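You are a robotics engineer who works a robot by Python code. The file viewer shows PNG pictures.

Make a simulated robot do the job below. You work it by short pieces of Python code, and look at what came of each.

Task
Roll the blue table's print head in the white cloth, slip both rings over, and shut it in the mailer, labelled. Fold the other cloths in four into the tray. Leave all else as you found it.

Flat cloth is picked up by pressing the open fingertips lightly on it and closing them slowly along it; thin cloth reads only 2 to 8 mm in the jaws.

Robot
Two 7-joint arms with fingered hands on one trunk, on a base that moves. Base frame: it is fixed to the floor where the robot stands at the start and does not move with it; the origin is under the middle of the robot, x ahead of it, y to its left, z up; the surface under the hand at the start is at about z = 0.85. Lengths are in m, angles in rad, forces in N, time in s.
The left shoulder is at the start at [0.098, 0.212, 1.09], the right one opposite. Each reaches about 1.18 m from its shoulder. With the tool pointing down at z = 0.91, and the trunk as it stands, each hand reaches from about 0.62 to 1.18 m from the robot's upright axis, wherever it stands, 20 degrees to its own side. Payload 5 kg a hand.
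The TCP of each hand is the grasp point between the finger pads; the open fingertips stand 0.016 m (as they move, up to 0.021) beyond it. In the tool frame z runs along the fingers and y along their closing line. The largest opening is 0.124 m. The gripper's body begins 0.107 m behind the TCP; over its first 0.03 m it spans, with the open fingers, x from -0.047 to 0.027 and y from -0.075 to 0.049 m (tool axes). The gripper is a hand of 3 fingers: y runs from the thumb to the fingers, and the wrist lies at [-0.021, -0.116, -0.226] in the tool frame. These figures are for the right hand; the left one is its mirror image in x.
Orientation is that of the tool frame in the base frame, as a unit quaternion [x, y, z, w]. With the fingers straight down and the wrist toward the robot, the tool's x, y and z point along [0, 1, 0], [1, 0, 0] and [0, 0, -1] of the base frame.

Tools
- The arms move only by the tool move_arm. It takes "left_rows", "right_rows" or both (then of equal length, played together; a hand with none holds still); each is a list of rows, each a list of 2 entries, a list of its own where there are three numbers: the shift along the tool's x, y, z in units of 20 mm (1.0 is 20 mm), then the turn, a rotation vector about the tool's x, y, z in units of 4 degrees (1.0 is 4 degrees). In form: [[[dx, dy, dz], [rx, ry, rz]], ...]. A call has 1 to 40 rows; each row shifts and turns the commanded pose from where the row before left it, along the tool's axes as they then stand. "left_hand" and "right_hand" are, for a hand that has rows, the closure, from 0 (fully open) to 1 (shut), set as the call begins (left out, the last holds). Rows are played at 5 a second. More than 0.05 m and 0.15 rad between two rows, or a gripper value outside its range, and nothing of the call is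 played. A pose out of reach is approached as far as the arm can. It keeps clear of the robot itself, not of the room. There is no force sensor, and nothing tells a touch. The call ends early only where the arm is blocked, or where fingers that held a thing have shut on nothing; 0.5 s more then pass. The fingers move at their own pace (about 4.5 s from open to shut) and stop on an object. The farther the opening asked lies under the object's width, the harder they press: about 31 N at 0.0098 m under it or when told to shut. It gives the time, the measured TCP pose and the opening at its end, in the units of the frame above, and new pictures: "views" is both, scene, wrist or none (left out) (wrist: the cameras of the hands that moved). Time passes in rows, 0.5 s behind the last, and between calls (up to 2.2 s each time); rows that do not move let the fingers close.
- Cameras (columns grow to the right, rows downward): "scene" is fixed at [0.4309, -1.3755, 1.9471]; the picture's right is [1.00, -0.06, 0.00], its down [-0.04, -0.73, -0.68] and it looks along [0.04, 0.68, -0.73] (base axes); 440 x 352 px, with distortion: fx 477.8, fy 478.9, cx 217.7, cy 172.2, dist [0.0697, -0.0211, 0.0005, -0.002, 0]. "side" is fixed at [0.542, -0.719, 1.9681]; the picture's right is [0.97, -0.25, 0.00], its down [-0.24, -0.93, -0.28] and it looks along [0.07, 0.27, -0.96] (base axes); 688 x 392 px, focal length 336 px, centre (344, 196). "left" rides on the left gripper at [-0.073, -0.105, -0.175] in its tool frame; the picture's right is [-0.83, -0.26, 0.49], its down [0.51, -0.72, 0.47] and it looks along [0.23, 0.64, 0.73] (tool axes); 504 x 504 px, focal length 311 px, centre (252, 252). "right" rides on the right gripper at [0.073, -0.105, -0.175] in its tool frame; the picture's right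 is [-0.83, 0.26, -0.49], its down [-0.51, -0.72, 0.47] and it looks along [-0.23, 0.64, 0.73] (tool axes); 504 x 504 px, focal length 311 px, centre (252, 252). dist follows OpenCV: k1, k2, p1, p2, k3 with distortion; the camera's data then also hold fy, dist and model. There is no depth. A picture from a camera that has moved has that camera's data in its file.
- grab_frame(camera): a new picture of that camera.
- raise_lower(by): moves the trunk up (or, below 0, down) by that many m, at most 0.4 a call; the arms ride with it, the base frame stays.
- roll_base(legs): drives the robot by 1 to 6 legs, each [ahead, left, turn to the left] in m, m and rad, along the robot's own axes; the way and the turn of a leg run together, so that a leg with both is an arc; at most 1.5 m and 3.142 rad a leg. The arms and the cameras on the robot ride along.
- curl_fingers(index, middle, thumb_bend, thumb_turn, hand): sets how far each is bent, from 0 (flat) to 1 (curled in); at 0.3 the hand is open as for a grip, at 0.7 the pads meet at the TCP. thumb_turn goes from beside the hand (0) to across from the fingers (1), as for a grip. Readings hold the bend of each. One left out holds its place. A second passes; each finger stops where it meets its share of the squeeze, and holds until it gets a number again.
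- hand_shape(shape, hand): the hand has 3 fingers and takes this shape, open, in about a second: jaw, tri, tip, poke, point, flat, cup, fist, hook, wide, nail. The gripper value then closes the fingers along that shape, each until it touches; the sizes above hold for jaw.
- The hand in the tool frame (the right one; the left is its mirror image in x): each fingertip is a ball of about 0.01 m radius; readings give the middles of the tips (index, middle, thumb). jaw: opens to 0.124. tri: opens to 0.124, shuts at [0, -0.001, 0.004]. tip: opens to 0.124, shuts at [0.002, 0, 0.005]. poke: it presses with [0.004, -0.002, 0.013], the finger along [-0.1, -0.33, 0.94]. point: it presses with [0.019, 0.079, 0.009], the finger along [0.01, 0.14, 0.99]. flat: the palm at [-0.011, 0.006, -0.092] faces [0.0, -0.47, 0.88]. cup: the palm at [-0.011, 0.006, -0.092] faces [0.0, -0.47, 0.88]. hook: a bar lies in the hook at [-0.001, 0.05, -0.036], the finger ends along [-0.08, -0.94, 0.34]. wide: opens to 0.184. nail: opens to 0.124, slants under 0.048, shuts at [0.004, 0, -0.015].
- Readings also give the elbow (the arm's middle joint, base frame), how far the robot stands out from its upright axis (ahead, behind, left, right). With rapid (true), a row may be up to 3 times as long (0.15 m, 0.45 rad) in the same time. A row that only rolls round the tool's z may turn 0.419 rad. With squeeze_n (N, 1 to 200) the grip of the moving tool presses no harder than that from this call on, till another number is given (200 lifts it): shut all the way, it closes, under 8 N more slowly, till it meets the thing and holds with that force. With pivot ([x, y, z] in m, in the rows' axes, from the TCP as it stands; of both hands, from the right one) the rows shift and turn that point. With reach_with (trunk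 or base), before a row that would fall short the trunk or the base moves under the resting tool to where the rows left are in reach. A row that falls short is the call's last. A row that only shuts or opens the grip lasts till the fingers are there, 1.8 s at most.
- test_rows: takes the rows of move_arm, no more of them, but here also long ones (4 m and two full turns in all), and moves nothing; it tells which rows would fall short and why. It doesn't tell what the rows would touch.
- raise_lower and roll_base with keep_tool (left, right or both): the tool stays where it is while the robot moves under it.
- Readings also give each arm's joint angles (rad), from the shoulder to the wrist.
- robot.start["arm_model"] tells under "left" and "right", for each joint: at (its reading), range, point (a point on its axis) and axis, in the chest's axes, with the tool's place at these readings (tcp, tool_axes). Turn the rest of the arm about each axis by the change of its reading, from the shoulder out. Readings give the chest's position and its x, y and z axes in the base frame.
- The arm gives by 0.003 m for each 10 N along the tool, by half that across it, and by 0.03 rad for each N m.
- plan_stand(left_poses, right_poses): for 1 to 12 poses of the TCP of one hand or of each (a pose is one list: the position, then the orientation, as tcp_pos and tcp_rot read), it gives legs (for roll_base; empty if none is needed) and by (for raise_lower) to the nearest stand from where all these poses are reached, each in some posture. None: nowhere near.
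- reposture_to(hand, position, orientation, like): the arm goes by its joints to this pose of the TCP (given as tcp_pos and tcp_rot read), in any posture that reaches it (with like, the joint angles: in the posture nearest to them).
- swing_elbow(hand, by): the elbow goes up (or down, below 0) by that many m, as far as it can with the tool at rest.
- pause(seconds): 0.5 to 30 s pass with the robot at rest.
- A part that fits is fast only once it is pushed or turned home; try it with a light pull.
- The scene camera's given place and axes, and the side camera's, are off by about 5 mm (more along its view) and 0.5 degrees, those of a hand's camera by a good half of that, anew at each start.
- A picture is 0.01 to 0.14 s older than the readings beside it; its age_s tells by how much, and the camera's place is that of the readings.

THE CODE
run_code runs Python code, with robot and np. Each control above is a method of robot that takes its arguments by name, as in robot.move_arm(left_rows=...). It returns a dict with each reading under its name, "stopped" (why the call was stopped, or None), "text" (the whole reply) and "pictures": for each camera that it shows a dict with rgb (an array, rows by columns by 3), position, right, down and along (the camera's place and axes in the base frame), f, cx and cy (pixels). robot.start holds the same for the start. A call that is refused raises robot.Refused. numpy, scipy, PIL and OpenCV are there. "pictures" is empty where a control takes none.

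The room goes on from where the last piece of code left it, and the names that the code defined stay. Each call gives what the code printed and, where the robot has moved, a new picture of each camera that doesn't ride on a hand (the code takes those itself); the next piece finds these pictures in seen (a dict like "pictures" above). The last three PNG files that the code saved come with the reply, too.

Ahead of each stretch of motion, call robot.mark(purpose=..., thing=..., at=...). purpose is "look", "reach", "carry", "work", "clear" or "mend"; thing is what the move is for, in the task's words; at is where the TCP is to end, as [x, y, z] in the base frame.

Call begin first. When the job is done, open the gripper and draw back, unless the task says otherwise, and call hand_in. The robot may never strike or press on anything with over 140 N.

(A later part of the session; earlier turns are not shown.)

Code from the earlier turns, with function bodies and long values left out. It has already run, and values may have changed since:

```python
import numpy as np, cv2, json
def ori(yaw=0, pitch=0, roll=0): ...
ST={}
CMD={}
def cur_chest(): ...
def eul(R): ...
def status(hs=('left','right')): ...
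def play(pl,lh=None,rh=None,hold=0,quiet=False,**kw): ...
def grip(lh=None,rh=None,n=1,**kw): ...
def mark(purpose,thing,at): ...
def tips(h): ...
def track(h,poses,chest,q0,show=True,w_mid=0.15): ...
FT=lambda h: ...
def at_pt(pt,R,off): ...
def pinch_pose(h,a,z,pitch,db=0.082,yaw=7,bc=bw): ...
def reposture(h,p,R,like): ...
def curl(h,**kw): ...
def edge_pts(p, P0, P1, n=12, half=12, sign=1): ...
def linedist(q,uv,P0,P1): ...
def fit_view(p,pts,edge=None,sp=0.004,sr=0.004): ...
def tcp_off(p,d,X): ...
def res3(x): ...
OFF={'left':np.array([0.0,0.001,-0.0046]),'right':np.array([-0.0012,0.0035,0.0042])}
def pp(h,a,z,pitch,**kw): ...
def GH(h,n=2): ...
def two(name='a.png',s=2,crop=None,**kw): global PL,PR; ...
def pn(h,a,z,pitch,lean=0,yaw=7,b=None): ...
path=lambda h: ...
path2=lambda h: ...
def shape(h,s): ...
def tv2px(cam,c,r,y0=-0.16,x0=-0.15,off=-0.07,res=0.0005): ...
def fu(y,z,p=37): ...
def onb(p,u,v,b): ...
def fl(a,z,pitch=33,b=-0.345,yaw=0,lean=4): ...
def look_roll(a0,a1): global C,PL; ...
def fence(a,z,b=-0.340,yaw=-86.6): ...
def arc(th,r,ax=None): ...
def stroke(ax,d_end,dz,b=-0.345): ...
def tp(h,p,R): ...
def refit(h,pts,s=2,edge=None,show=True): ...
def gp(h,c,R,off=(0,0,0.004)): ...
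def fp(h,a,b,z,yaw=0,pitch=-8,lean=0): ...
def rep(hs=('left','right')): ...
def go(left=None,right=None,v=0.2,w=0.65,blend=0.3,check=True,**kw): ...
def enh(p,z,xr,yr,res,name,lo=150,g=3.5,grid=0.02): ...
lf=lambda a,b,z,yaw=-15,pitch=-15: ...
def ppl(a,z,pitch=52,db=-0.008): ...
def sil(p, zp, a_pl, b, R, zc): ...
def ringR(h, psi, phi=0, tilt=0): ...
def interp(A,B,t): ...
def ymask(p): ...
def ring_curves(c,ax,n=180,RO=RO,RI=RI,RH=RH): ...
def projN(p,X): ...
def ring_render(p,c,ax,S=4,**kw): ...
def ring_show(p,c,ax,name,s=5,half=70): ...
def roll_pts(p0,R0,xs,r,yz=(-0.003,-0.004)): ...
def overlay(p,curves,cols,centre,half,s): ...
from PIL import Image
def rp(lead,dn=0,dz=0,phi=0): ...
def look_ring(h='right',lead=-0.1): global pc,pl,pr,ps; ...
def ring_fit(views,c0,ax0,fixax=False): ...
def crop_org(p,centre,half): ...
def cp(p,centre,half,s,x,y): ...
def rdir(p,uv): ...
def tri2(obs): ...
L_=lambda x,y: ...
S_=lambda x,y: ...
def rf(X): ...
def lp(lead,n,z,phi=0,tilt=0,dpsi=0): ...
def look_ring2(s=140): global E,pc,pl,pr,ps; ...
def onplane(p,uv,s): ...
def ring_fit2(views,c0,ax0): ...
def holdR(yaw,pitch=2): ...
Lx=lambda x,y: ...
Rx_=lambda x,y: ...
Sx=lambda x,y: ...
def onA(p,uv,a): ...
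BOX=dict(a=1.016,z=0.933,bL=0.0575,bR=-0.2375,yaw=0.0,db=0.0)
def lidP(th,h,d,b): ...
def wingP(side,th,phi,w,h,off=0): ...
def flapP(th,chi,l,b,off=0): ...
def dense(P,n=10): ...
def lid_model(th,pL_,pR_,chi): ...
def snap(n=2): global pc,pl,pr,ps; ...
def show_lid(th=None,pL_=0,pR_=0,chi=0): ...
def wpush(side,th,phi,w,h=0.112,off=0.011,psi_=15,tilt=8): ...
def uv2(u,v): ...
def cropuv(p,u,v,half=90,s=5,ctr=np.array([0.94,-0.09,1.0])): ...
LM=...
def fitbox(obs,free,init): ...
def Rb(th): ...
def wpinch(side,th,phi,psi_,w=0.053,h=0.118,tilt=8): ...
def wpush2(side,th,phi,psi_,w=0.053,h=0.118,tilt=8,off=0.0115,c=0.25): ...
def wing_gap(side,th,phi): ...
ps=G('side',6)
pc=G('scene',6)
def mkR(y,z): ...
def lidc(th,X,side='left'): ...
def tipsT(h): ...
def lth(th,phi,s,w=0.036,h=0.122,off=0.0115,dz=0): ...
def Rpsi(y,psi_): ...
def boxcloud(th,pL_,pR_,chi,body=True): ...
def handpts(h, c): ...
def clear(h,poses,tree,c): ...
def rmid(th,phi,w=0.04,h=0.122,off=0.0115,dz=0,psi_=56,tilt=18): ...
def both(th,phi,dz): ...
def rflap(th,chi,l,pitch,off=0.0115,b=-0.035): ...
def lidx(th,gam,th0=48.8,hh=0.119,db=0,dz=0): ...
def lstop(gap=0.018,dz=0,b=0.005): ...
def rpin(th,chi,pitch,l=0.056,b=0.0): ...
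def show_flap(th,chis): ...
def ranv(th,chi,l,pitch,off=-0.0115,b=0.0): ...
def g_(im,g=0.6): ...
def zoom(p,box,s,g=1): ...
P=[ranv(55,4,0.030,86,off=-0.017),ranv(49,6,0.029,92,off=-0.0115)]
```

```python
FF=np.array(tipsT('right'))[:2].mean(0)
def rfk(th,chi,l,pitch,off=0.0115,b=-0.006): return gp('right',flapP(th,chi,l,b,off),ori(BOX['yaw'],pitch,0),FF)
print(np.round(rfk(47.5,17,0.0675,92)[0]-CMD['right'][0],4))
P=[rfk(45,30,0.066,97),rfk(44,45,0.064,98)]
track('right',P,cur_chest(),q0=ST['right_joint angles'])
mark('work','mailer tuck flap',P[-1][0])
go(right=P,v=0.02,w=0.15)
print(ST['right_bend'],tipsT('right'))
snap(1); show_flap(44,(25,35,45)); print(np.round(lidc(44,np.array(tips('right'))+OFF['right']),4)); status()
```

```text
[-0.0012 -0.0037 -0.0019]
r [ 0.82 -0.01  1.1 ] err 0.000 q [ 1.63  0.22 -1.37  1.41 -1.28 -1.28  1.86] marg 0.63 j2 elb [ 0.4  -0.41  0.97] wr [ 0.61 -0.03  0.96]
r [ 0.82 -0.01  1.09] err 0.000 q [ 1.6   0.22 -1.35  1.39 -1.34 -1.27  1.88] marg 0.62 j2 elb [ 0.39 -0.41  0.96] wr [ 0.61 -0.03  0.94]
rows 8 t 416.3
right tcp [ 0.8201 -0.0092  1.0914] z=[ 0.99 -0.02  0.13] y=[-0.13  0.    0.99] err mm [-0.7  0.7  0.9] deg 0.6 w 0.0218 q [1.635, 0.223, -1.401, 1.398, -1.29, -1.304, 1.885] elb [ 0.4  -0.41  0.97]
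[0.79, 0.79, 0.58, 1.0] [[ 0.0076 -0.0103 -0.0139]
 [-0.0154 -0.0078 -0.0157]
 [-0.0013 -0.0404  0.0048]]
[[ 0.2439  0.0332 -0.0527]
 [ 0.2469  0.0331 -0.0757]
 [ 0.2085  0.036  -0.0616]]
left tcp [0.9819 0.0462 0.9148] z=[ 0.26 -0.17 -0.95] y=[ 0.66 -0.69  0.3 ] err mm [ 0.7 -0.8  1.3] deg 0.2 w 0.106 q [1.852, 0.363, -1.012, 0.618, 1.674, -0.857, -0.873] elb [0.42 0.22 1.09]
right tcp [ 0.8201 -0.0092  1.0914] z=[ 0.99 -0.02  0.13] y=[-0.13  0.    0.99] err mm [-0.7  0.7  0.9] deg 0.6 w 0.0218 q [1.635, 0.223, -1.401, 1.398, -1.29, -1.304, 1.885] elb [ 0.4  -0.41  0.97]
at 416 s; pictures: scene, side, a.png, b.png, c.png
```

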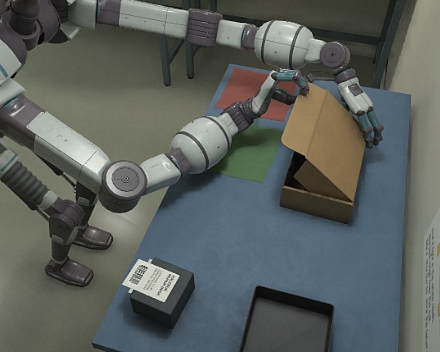

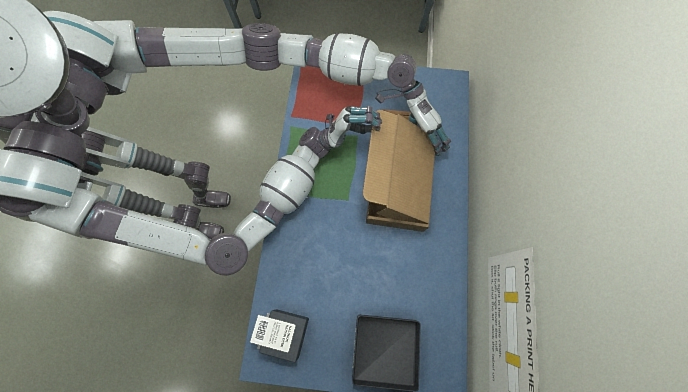

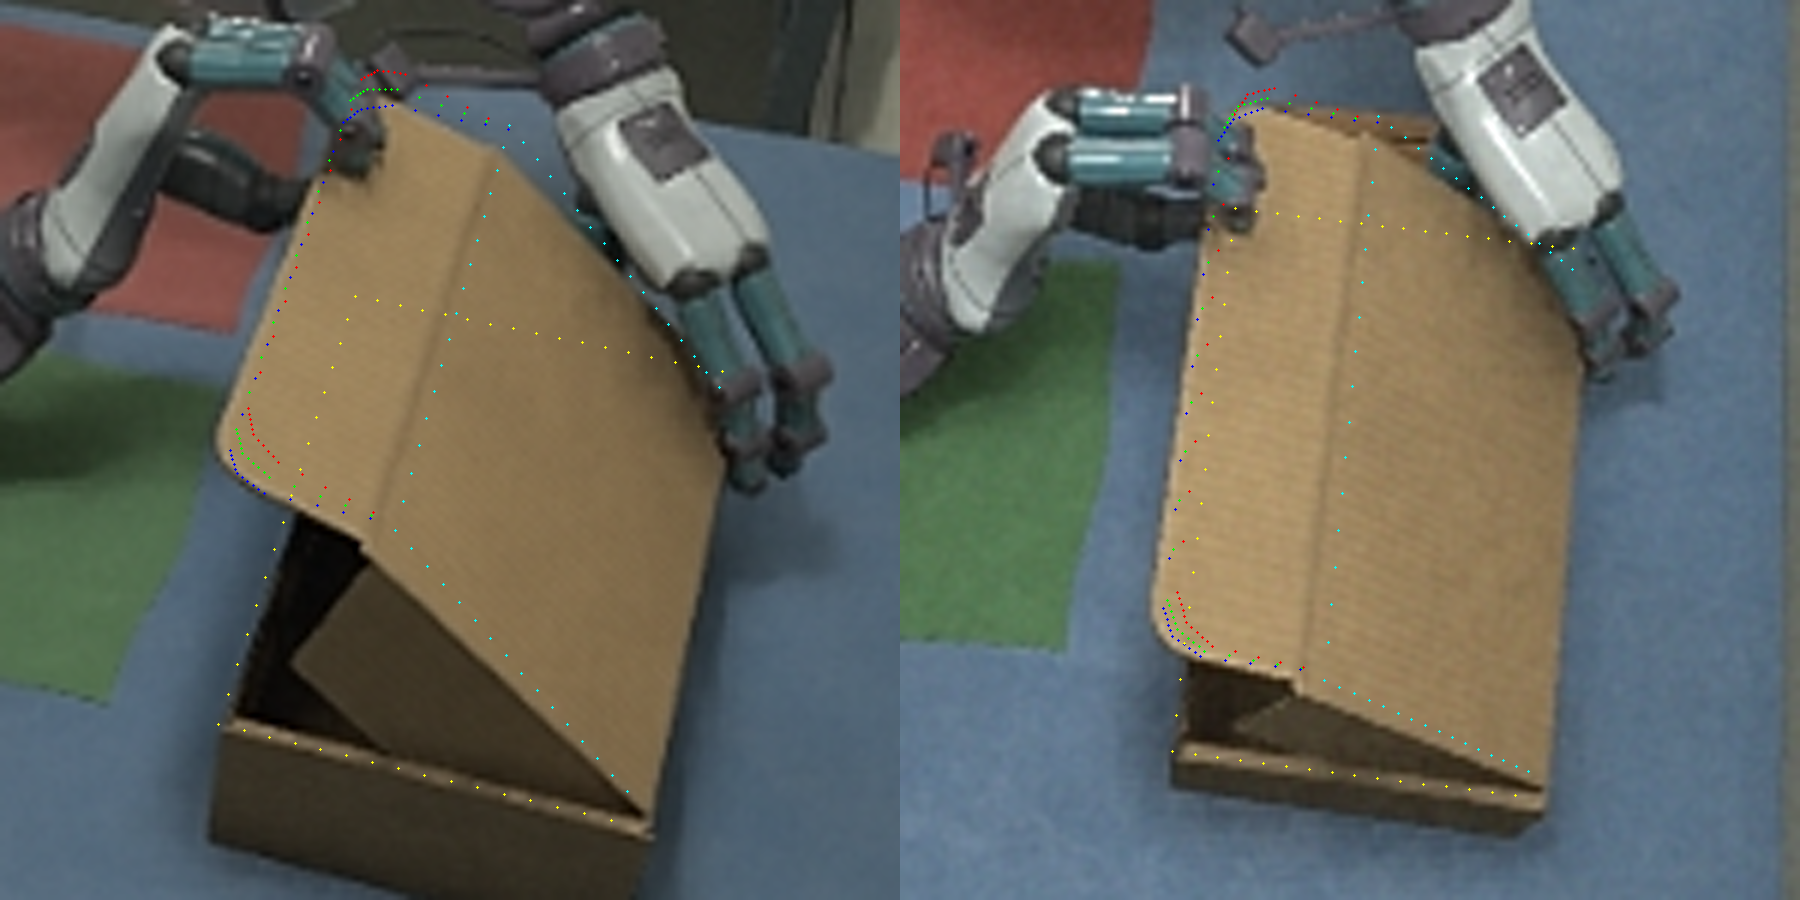

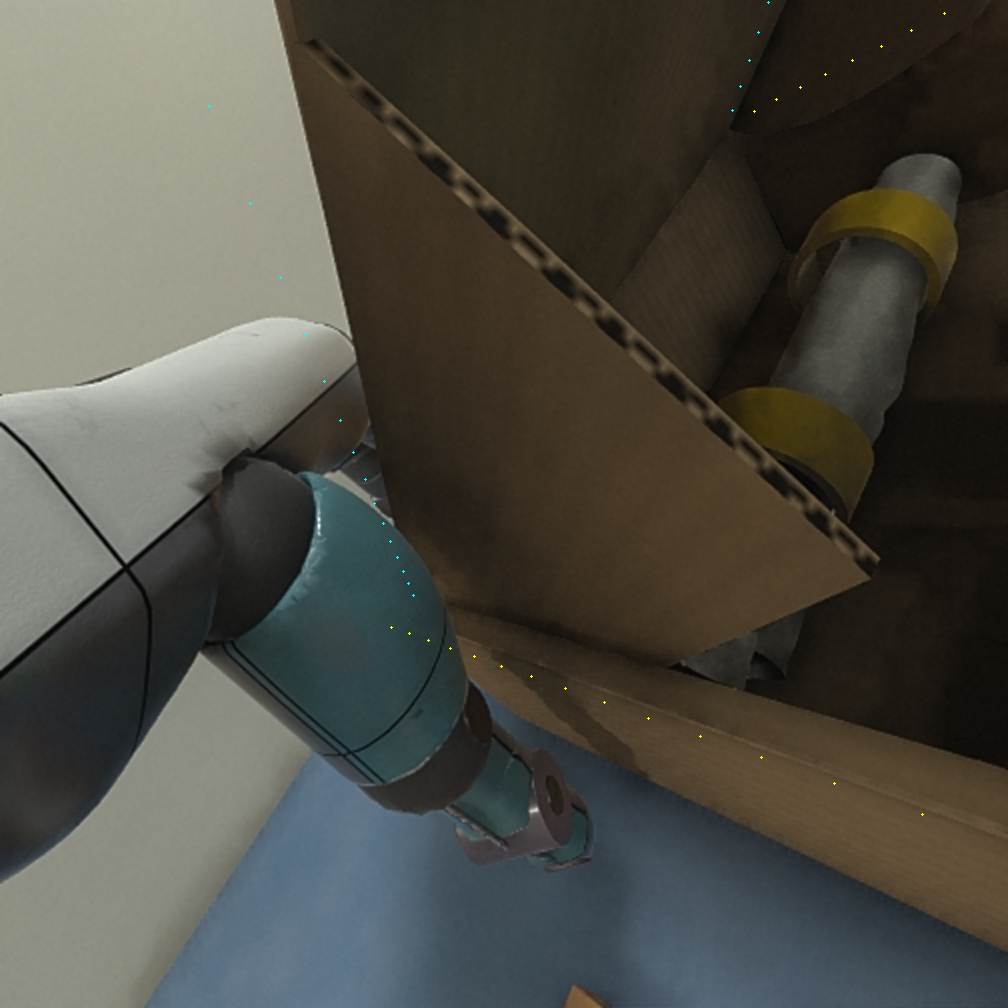

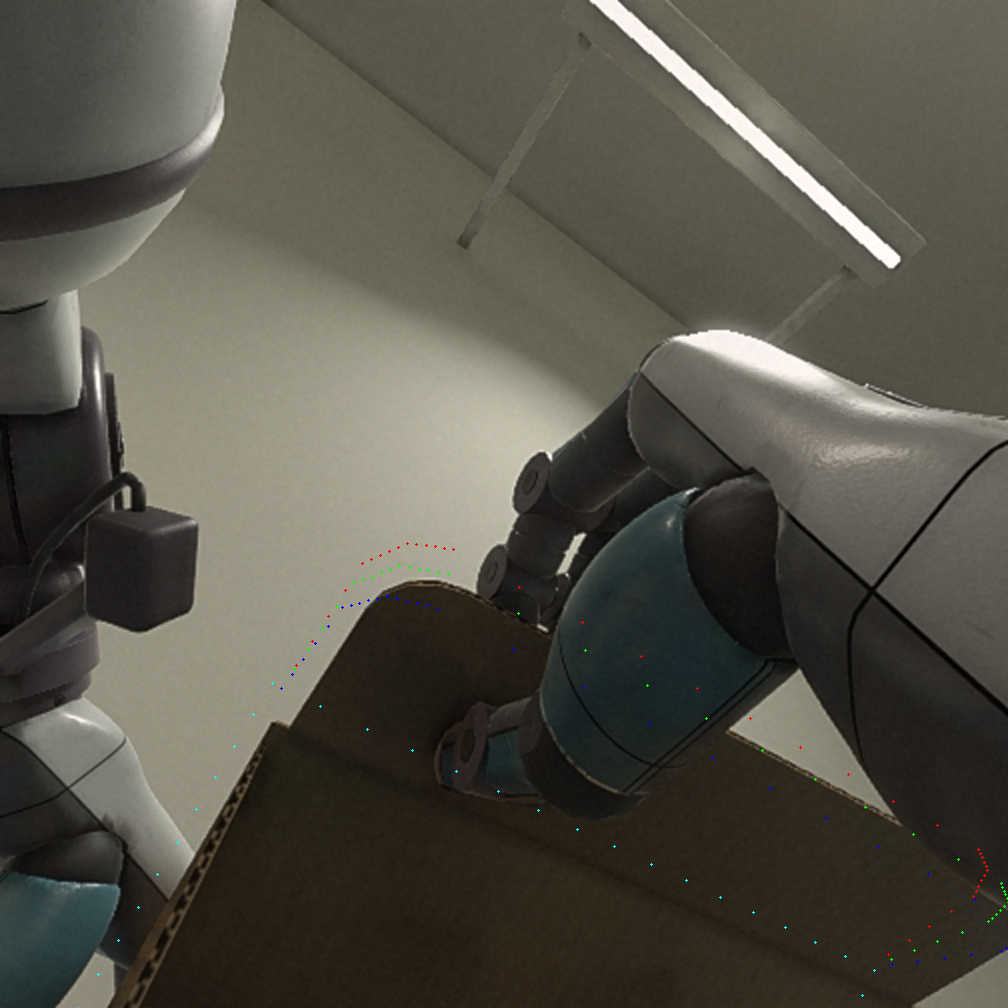

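```python
LM['tR']=lambda s:flapP(s['th'],s['chi'],0.072,-0.226)
obs=[(pc,'lR',cropuv(pc,362,549,75,6,np.array([0.88,-0.09,0.98]))),(ps,'lR',cropuv(ps,1296-900,690,75,6,np.array([0.88,-0.09,0.98]))),(pc,'lL',cropuv(pc,497,152,75,6,np.array([0.88,-0.09,0.98]))),(ps,'lL',cropuv(ps,1365-900,133,75,6,np.array([0.88,-0.09,0.98]))),
 (pc,'bR',cropuv(pc,209,840,75,6,np.array([0.88,-0.09,0.98]))),(pc,'oR',cropuv(pc,651,833,75,6,np.array([0.88,-0.09,0.98]))),(ps,'oR',cropuv(ps,1546-900,807,75,6,np.array([0.88,-0.09,0.98]))),(ps,'cR',cropuv(ps,1178-900,755,75,6,np.array([0.88,-0.09,0.98]))),
 (pc,'tR',cropuv(pc,225,470,75,6,np.array([0.88,-0.09,0.98]))),(ps,'tR',cropuv(ps,1158-900,631,75,6,np.array([0.88,-0.09,0.98])))]
f=fitbox(obs,['a','db','yaw','th','chi'],dict(th=49,chi=27))
BOX.update({k:f[k] for k in('a','db','yaw')})
FF=np.array(tipsT('right'))[:2].mean(0)
print(np.round(rfk(f['th'],f['chi'],0.066,98)[0]-CMD['right'][0],4))
P=[rfk(47,46,0.063,97),rfk(46,62,0.061,94),rfk(45,76,0.059,91)]
track('right',P,cur_chest(),q0=ST['right_joint angles'])
mark('work','mailer tuck flap',P[-1][0])
go(right=P,v=0.02,w=0.15)
print(ST['right_bend'],tipsT('right'))
snap(1); show_flap(46,(55,65,75)); print(np.round(lidc(46,np.array(tips('right'))+OFF['right']),4)); status()
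```

```text
{'a': np.float64(1.0044), 'db': np.float64(-0.0101), 'yaw': np.float64(-2.7542), 'th': np.float64(50.22), 'chi': np.float64(24.8159)} res mm [ 1.5  1.2  0.8 -0.7 -0.5 -0.9  0.2  0.4 -0.5  0.5 -0.5  0.9  1.6  0.5
  0.3 -1.3 -2.2 -1.8 -0.7  0.8]
[-0.0044  0.0008 -0.0027]
r [ 0.82 -0.01  1.08] err 0.000 q [ 1.6   0.21 -1.37  1.37 -1.32 -1.3   1.87] marg 0.61 j2 elb [ 0.39 -0.4   0.96] wr [ 0.61 -0.02  0.93]
r [ 0.83 -0.01  1.06] err 0.000 q [ 1.57  0.2  -1.34  1.38 -1.3  -1.27  1.85] marg 0.60 j2 elb [ 0.38 -0.4   0.95] wr [ 0.61 -0.02  0.93]
r [ 0.83 -0.01  1.05] err 0.000 q [ 1.55  0.2  -1.31  1.37 -1.27 -1.23  1.83] marg 0.60 j2 elb [ 0.38 -0.4   0.94] wr [ 0.61 -0.02  0.93]
rows 13 t 419.5
right tcp [ 0.8283 -0.009   1.054 ] z=[ 1.   -0.05  0.01] y=[-0.01 -0.    1.  ] err mm [-5.4  0.9  3.9] deg 0.3 w 0.016 q [1.604, 0.211, -1.384, 1.395, -1.199, -1.286, 1.831] elb [ 0.39 -0.41  0.96]
[0.81, 0.82, 0.39, 1.0] [[ 0.0077 -0.0169 -0.0189]
 [-0.0131 -0.0152 -0.0234]
 [ 0.0002 -0.0342  0.0047]]
[[ 0.2204  0.0601 -0.0512]
 [ 0.2248  0.0621 -0.072 ]
 [ 0.1915  0.0558 -0.0587]]
left tcp [0.9819 0.0462 0.916 ] z=[ 0.26 -0.17 -0.95] y=[ 0.66 -0.69  0.3 ] err mm [ 0.7 -0.8  2.5] deg 0.3 w 0.107 q [1.855, 0.363, -1.018, 0.618, 1.667, -0.855, -0.859] elb [0.42 0.22 1.09]
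right tcp [ 0.8283 -0.009   1.054 ] z=[ 1.   -0.05  0.01] y=[-0.01 -0.    1.  ] err mm [-5.4  0.9  3.9] deg 0.3 w 0.016 q [1.604, 0.211, -1.384, 1.395, -1.199, -1.286, 1.831] elb [ 0.39 -0.41  0.96]
at 420 s; pictures: scene, side, a.png, b.png, c.png
```

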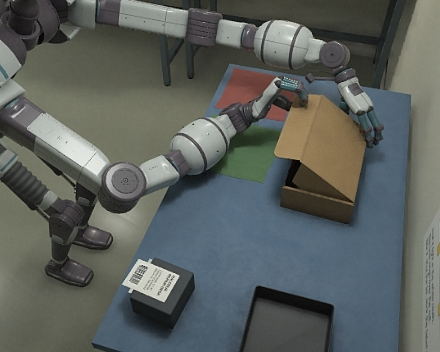

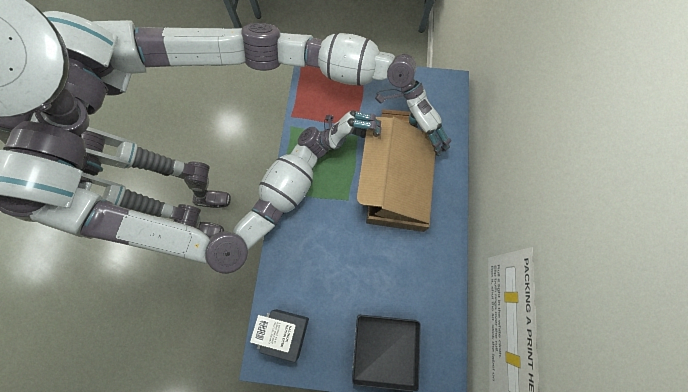

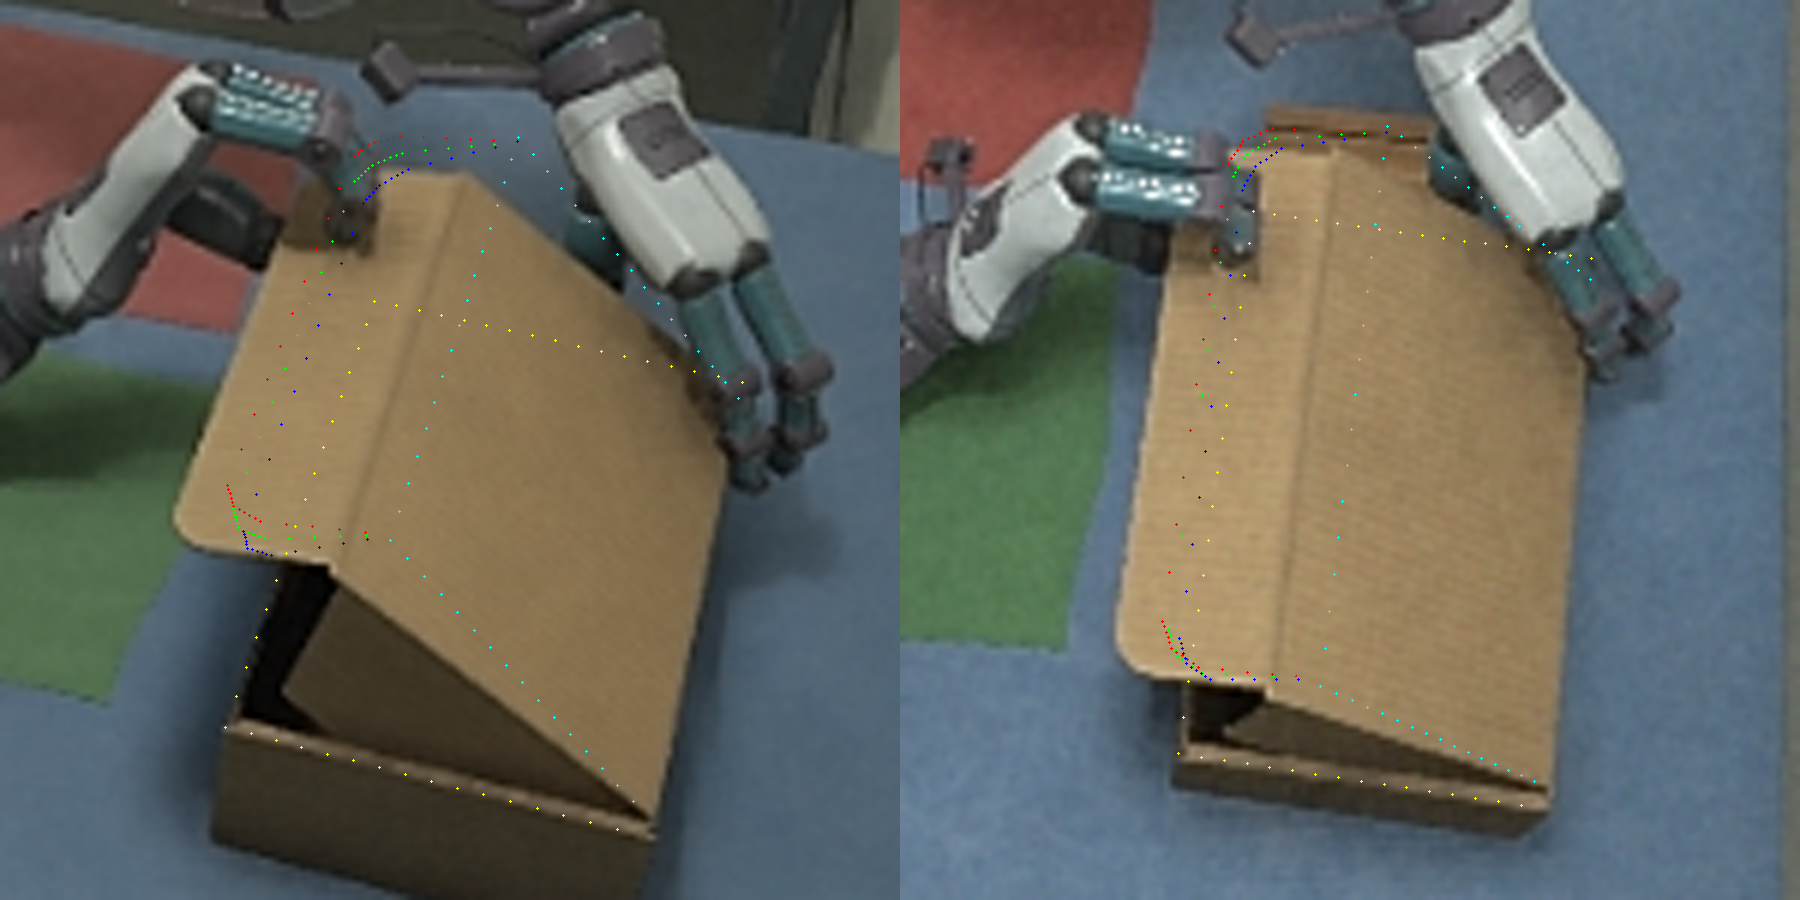

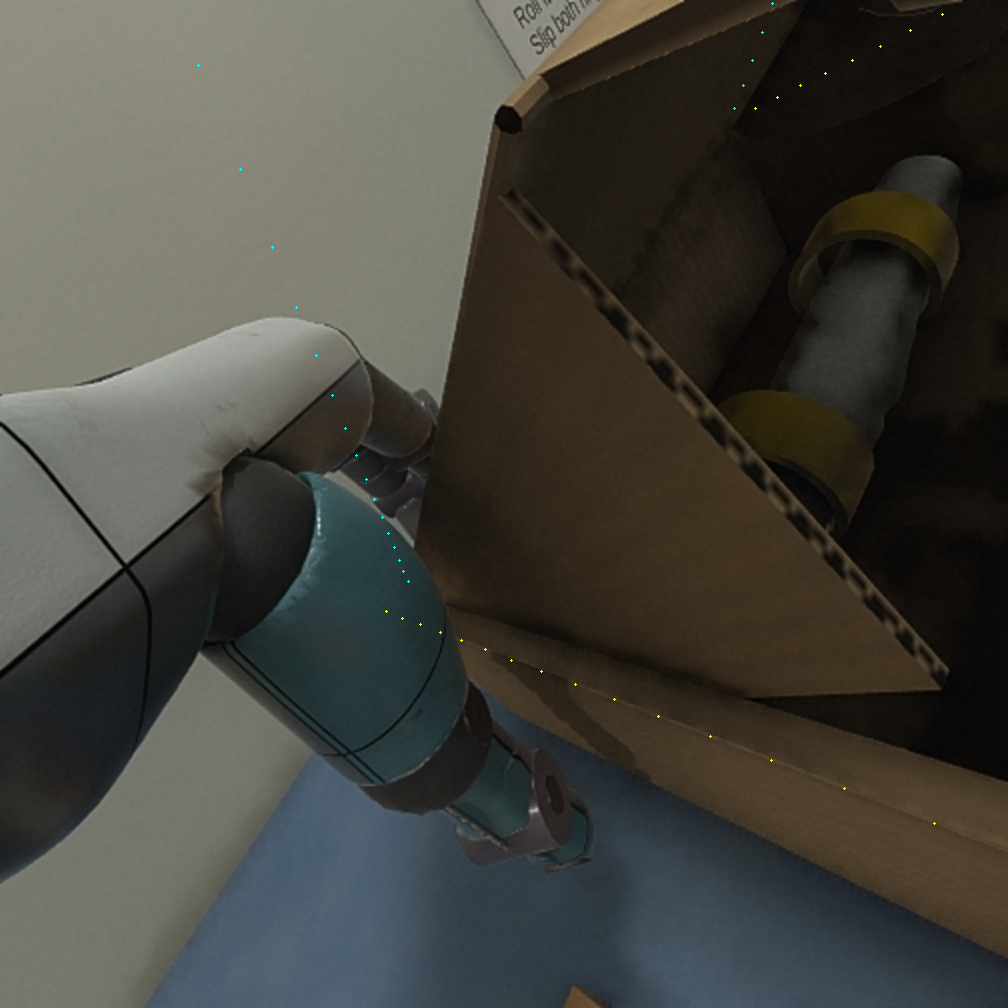

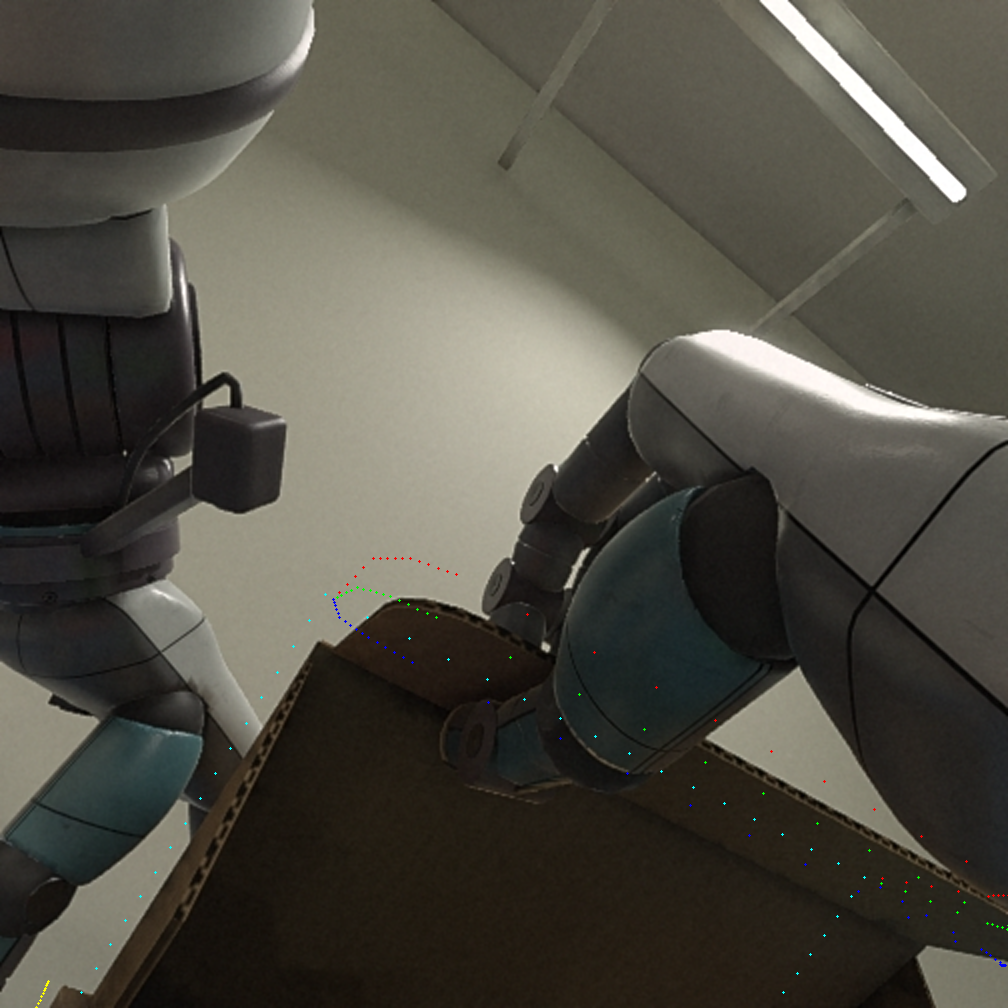

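```python
r=robot.grab_frame(camera='scene'); print(r['text'][:900])
C6=dict(half=75,s=6,ctr=np.array([0.88,-0.09,0.98]))
def c6(p,u,v): return cropuv(p,u-900 if u>900 else u,v,**C6)
obs=[(pc,'lR',c6(pc,330,571)),(ps,'lR',c6(ps,1267,696)),(pc,'lL',c6(pc,467,176)),(ps,'lL',c6(ps,1335,148)),(pc,'bR',c6(pc,210,838)),(pc,'oR',c6(pc,654,835)),(ps,'oR',c6(ps,1549,808)),(ps,'cR',c6(ps,1178,754)),(pc,'tR',c6(pc,179,535)),(ps,'tR',c6(ps,1121,656))]
f=fitbox(obs,['a','db','yaw','th','chi'],dict(th=57,chi=40))
def flapc(th,chi,X):
    o=flapP(th,chi,0,0); el=flapP(th,chi,1,0)-o; en=flapP(th,chi,0,0,1)-o
    return np.round([[(x-o)@el,(x-o)@en] for x in X],4)
BOX.update({k:f[k] for k in('a','db','yaw')})
X=np.array(tips('right'))+OFF['right']; print(flapc(f['th'],f['chi'],X),np.round(lidc(f['th'],X),4))
snap(4); Image.fromarray(np.hstack([zoom(pc,(190,60,340,210),6,0.8),zoom(ps,(260,80,410,230),6,0.8)])).save('a.png')
```

```text
taken
{'a': np.float64(1.0053), 'db': np.float64(-0.0103), 'yaw': np.float64(-2.8559), 'th': np.float64(57.0561), 'chi': np.float64(42.0052)} res mm [ 0.4  1.1 -0.3 -1.1 -0.9 -0.9  0.7  0.2 -0.4  1.5 -1.3  0.3  0.5  0.2
  0.9 -0.9 -0.2  0.1  0.4 -0.5]
[[ 0.0403  0.0131]
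 [ 0.0445  0.0154]
 [ 0.0195 -0.0075]] [[ 0.2287  0.0173 -0.0514]
 [ 0.2333  0.0184 -0.0722]
 [ 0.1994  0.0186 -0.0588]]
at 420 s; pictures: a.png
```

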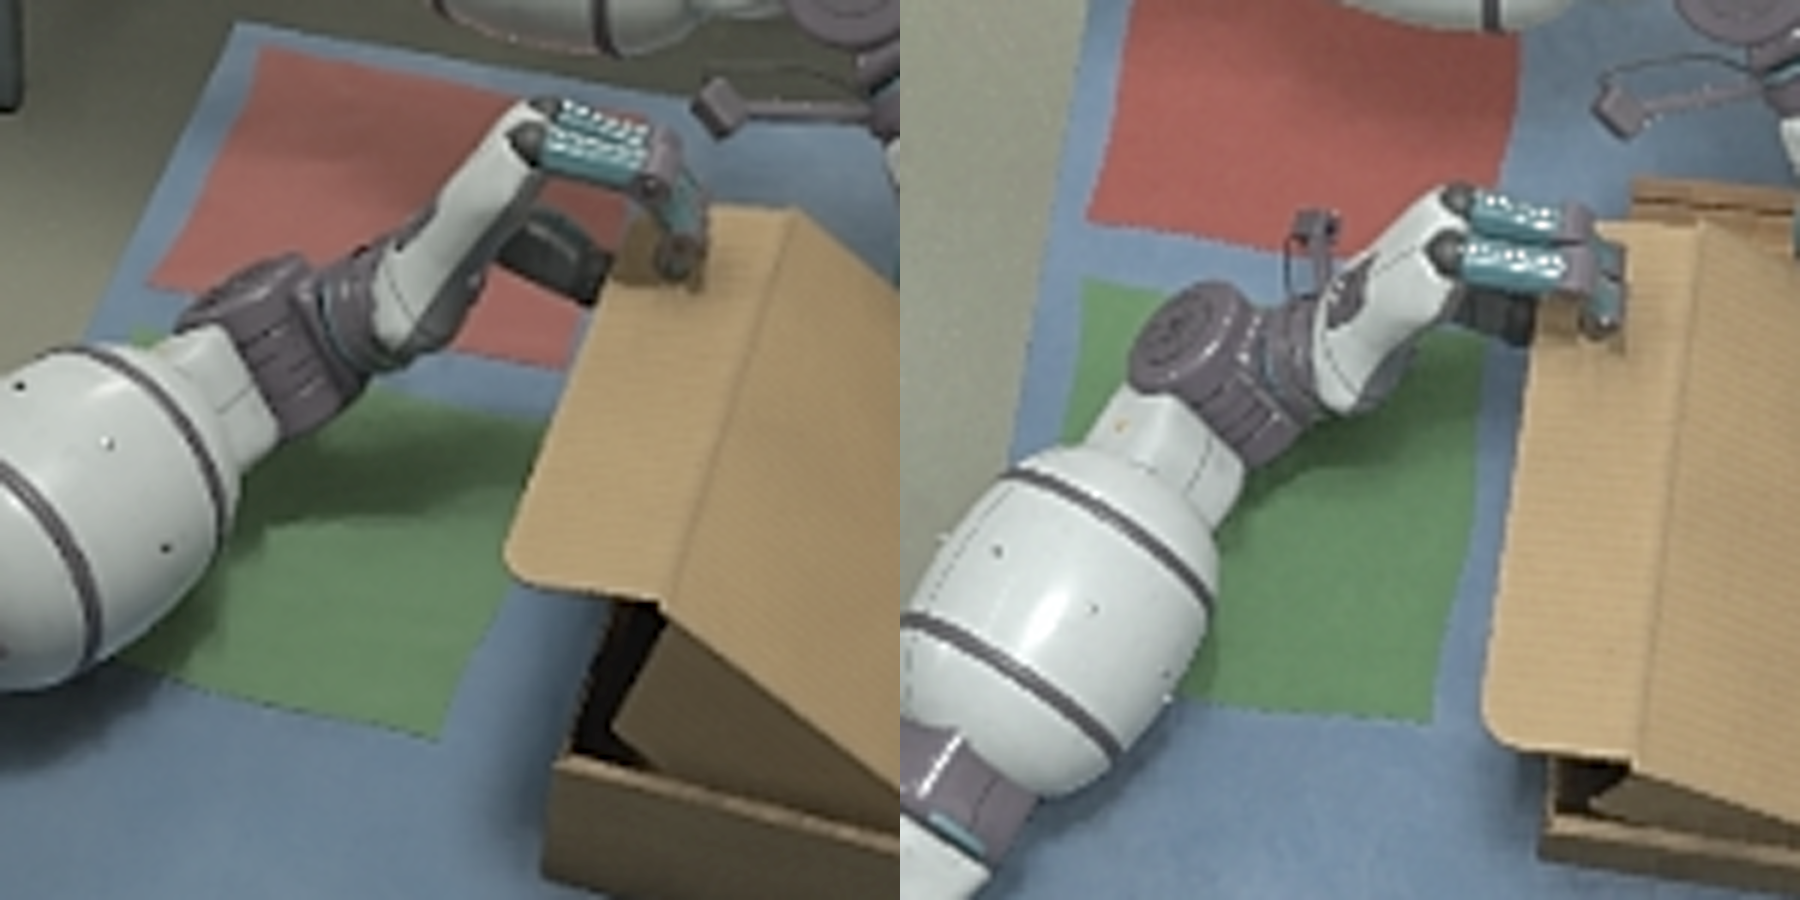

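```python
TT=np.array(tipsT('right'))[2]
P=[ranv(51,48,0.020,94,off=-0.008,b=-0.004),ranv(45,56,0.020,96,off=-0.008,b=-0.004)]
track('right',P,cur_chest(),q0=ST['right_joint angles'])
mark('work','mailer tuck flap',P[-1][0])
go(right=P,v=0.03,w=0.15)
print(ST['right_bend'],tipsT('right'))
curl('right',index=0.92,middle=0.92)
snap(1); show_flap(45,(55,65,75)); print(np.round(lidc(45,np.array(tips('right'))+OFF['right']),4)); status()
```

```text
r [ 0.84 -0.01  1.07] err 0.000 q [ 1.61  0.2  -1.36  1.35 -1.27 -1.27  1.87] marg 0.60 j2 elb [ 0.39 -0.4   0.96] wr [ 0.62 -0.02  0.94]
r [ 0.85 -0.01  1.08] err 0.000 q [ 1.61  0.18 -1.34  1.3  -1.31 -1.25  1.9 ] marg 0.58 j2 elb [ 0.39 -0.39  0.97] wr [ 0.64 -0.02  0.94]
rows 8 t 421.5
right tcp [ 0.8479 -0.0119  1.0832] z=[ 0.99 -0.05  0.09] y=[-0.09  0.01  1.  ] err mm [-2.1  0.8 -0. ] deg 0.8 w 0.0164 q [1.648, 0.195, -1.391, 1.323, -1.251, -1.283, 1.894] elb [ 0.4  -0.4   0.98]
[0.81, 0.82, 0.39, 1.0] [[ 0.0077 -0.0169 -0.0189]
 [-0.0132 -0.0167 -0.0241]
 [ 0.0005 -0.0348  0.0063]]
right curl None [0.82, 0.82, 0.4, 1.0] [[0.0069, -0.015, -0.0215], [-0.0145, -0.0146, -0.0253], [-0.0013, -0.033, 0.005]] 0.0188
[[ 0.2266  0.0308 -0.0539]
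 [ 0.2294  0.0335 -0.0753]
 [ 0.1958  0.022  -0.0622]]
left tcp [0.9821 0.0461 0.9155] z=[ 0.26 -0.17 -0.95] y=[ 0.66 -0.69  0.3 ] err mm [ 0.9 -0.8  2. ] deg 0.1 w 0.1056 q [1.854, 0.367, -1.014, 0.623, 1.67, -0.855, -0.862] elb [0.42 0.23 1.09]
right tcp [ 0.8488 -0.0117  1.0823] z=[ 0.99 -0.05  0.09] y=[-0.09  0.01  1.  ] err mm [-1.2  1.  -0.9] deg 0.8 w 0.0188 q [1.648, 0.195, -1.391, 1.321, -1.251, -1.281, 1.895] elb [ 0.4  -0.4   0.98]
at 423 s; pictures: scene, side, a.png, b.png, c.png
```

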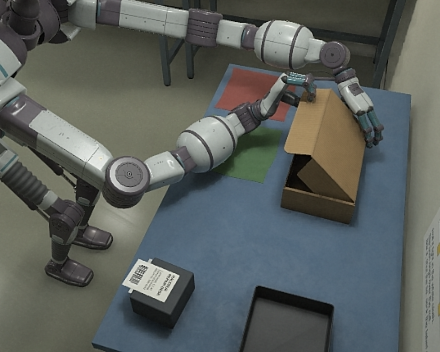

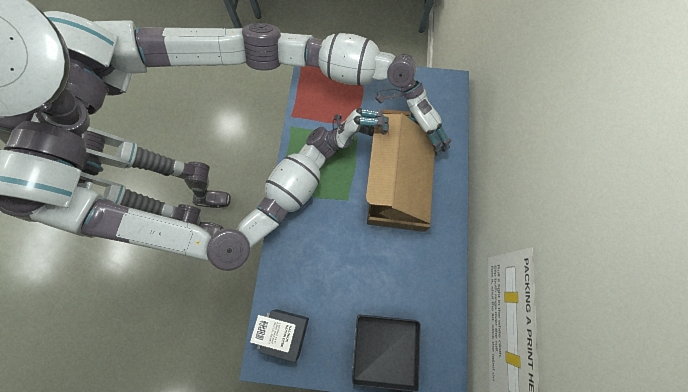

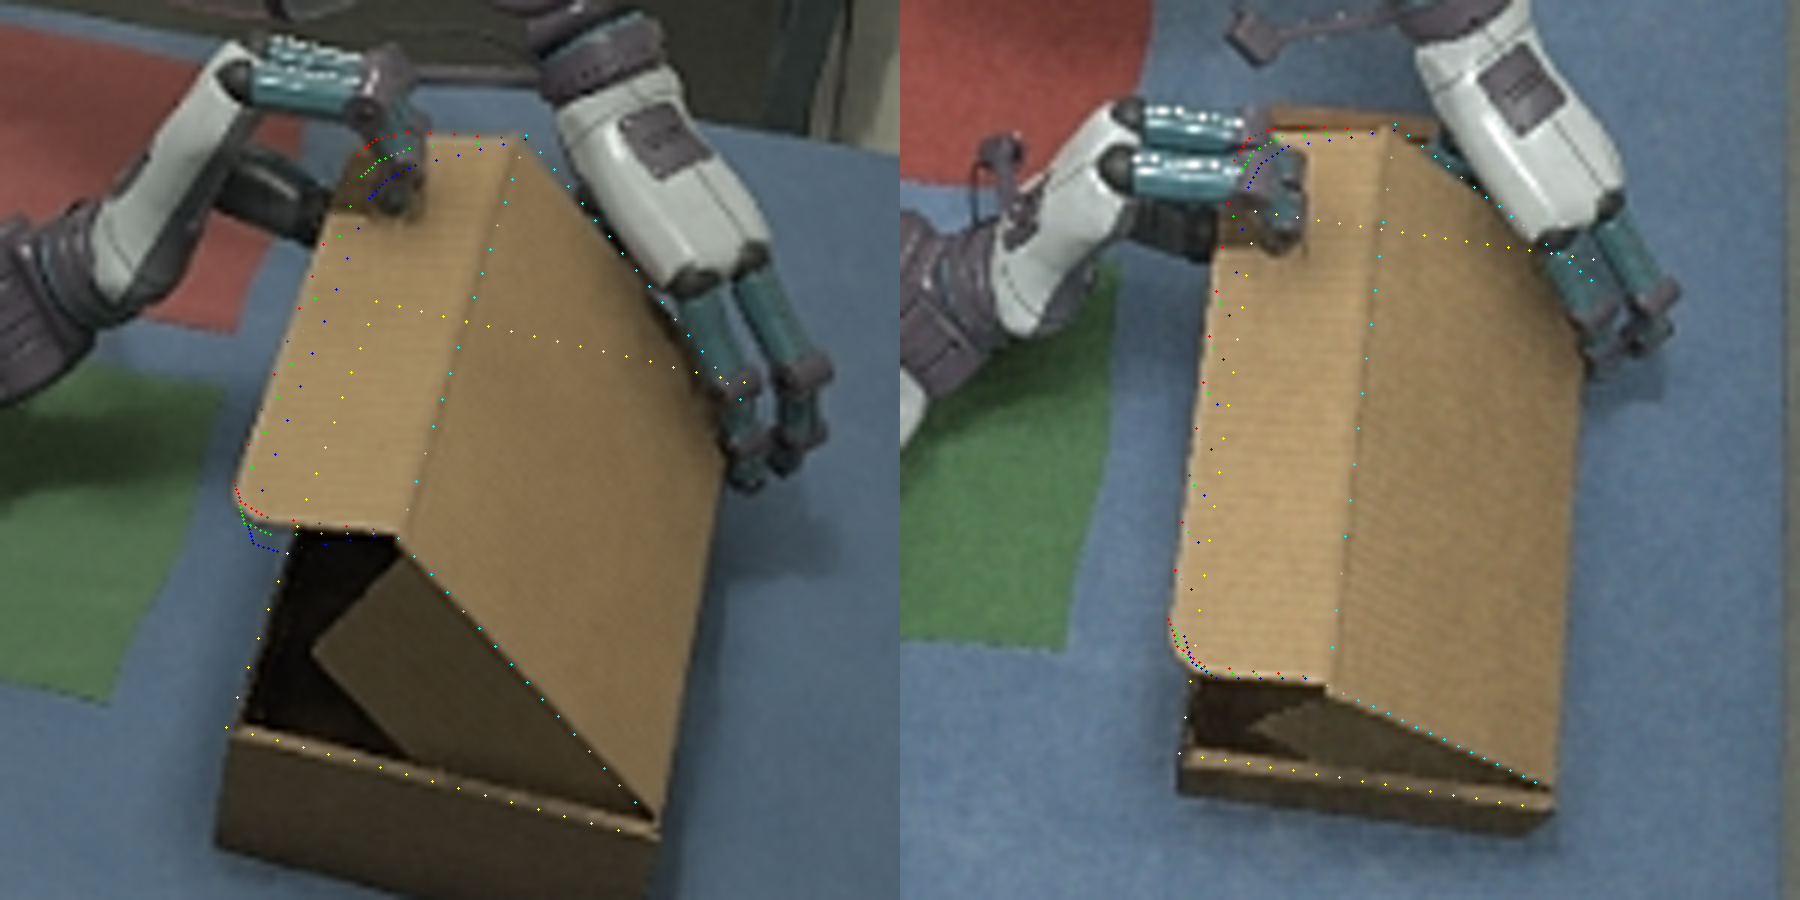

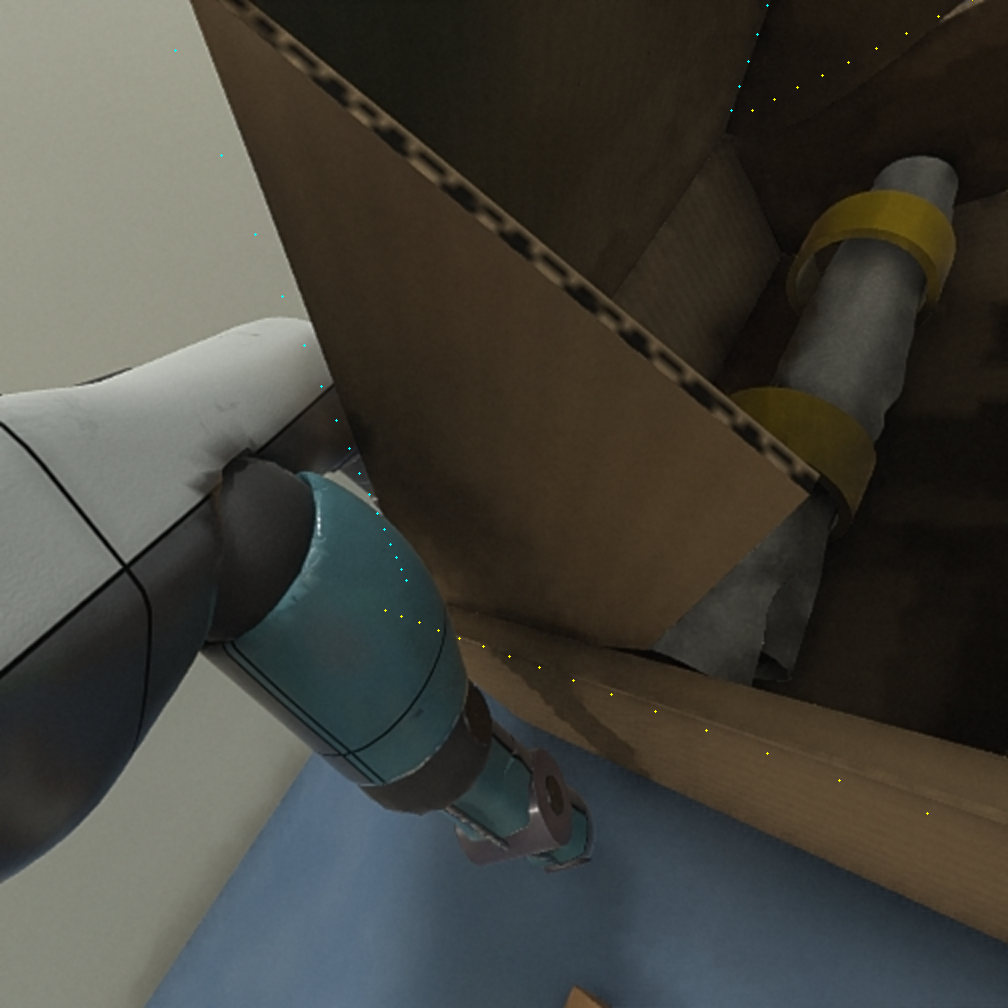

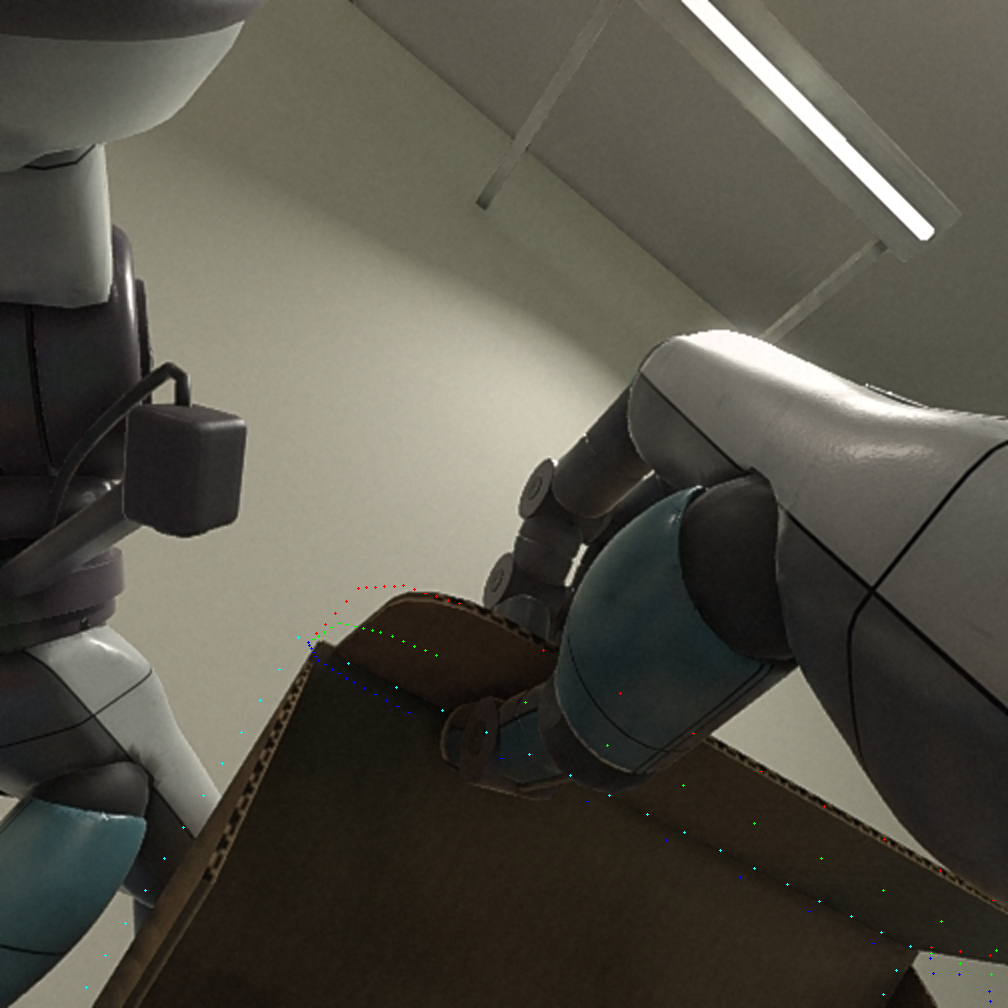

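```python
grip(rh=0.68,squeeze_n=16); print(ST['right_bend'],tipsT('right'))
snap(1); show_flap(43,(25,35,45)); status()
```

```text
rows 1 t 424.0
right tcp [ 0.8499 -0.0128  1.0833] z=[ 0.99 -0.05  0.1 ] y=[-0.1   0.    0.99] err mm [-0.2 -0.1  0.1] deg 0.2 w 0.0404 q [1.649, 0.194, -1.395, 1.311, -1.262, -1.286, 1.908] elb [ 0.4  -0.4   0.98]
[0.59, 0.58, 0.56, 1.0] [[ 0.0081  0.027   0.0046]
 [-0.0151  0.028   0.0053]
 [ 0.0002 -0.0309  0.003 ]]
left tcp [0.9819 0.0462 0.9152] z=[ 0.26 -0.17 -0.95] y=[ 0.66 -0.69  0.31] err mm [ 0.7 -0.8  1.7] deg 0.3 w 0.1068 q [1.852, 0.367, -1.014, 0.625, 1.67, -0.855, -0.864] elb [0.42 0.23 1.09]
right tcp [ 0.8499 -0.0128  1.0833] z=[ 0.99 -0.05  0.1 ] y=[-0.1   0.    0.99] err mm [-0.2 -0.1  0.1] deg 0.2 w 0.0404 q [1.649, 0.194, -1.395, 1.311, -1.262, -1.286, 1.908] elb [ 0.4  -0.4   0.98]
at 424 s; pictures: scene, side, a.png, b.png, c.png
```

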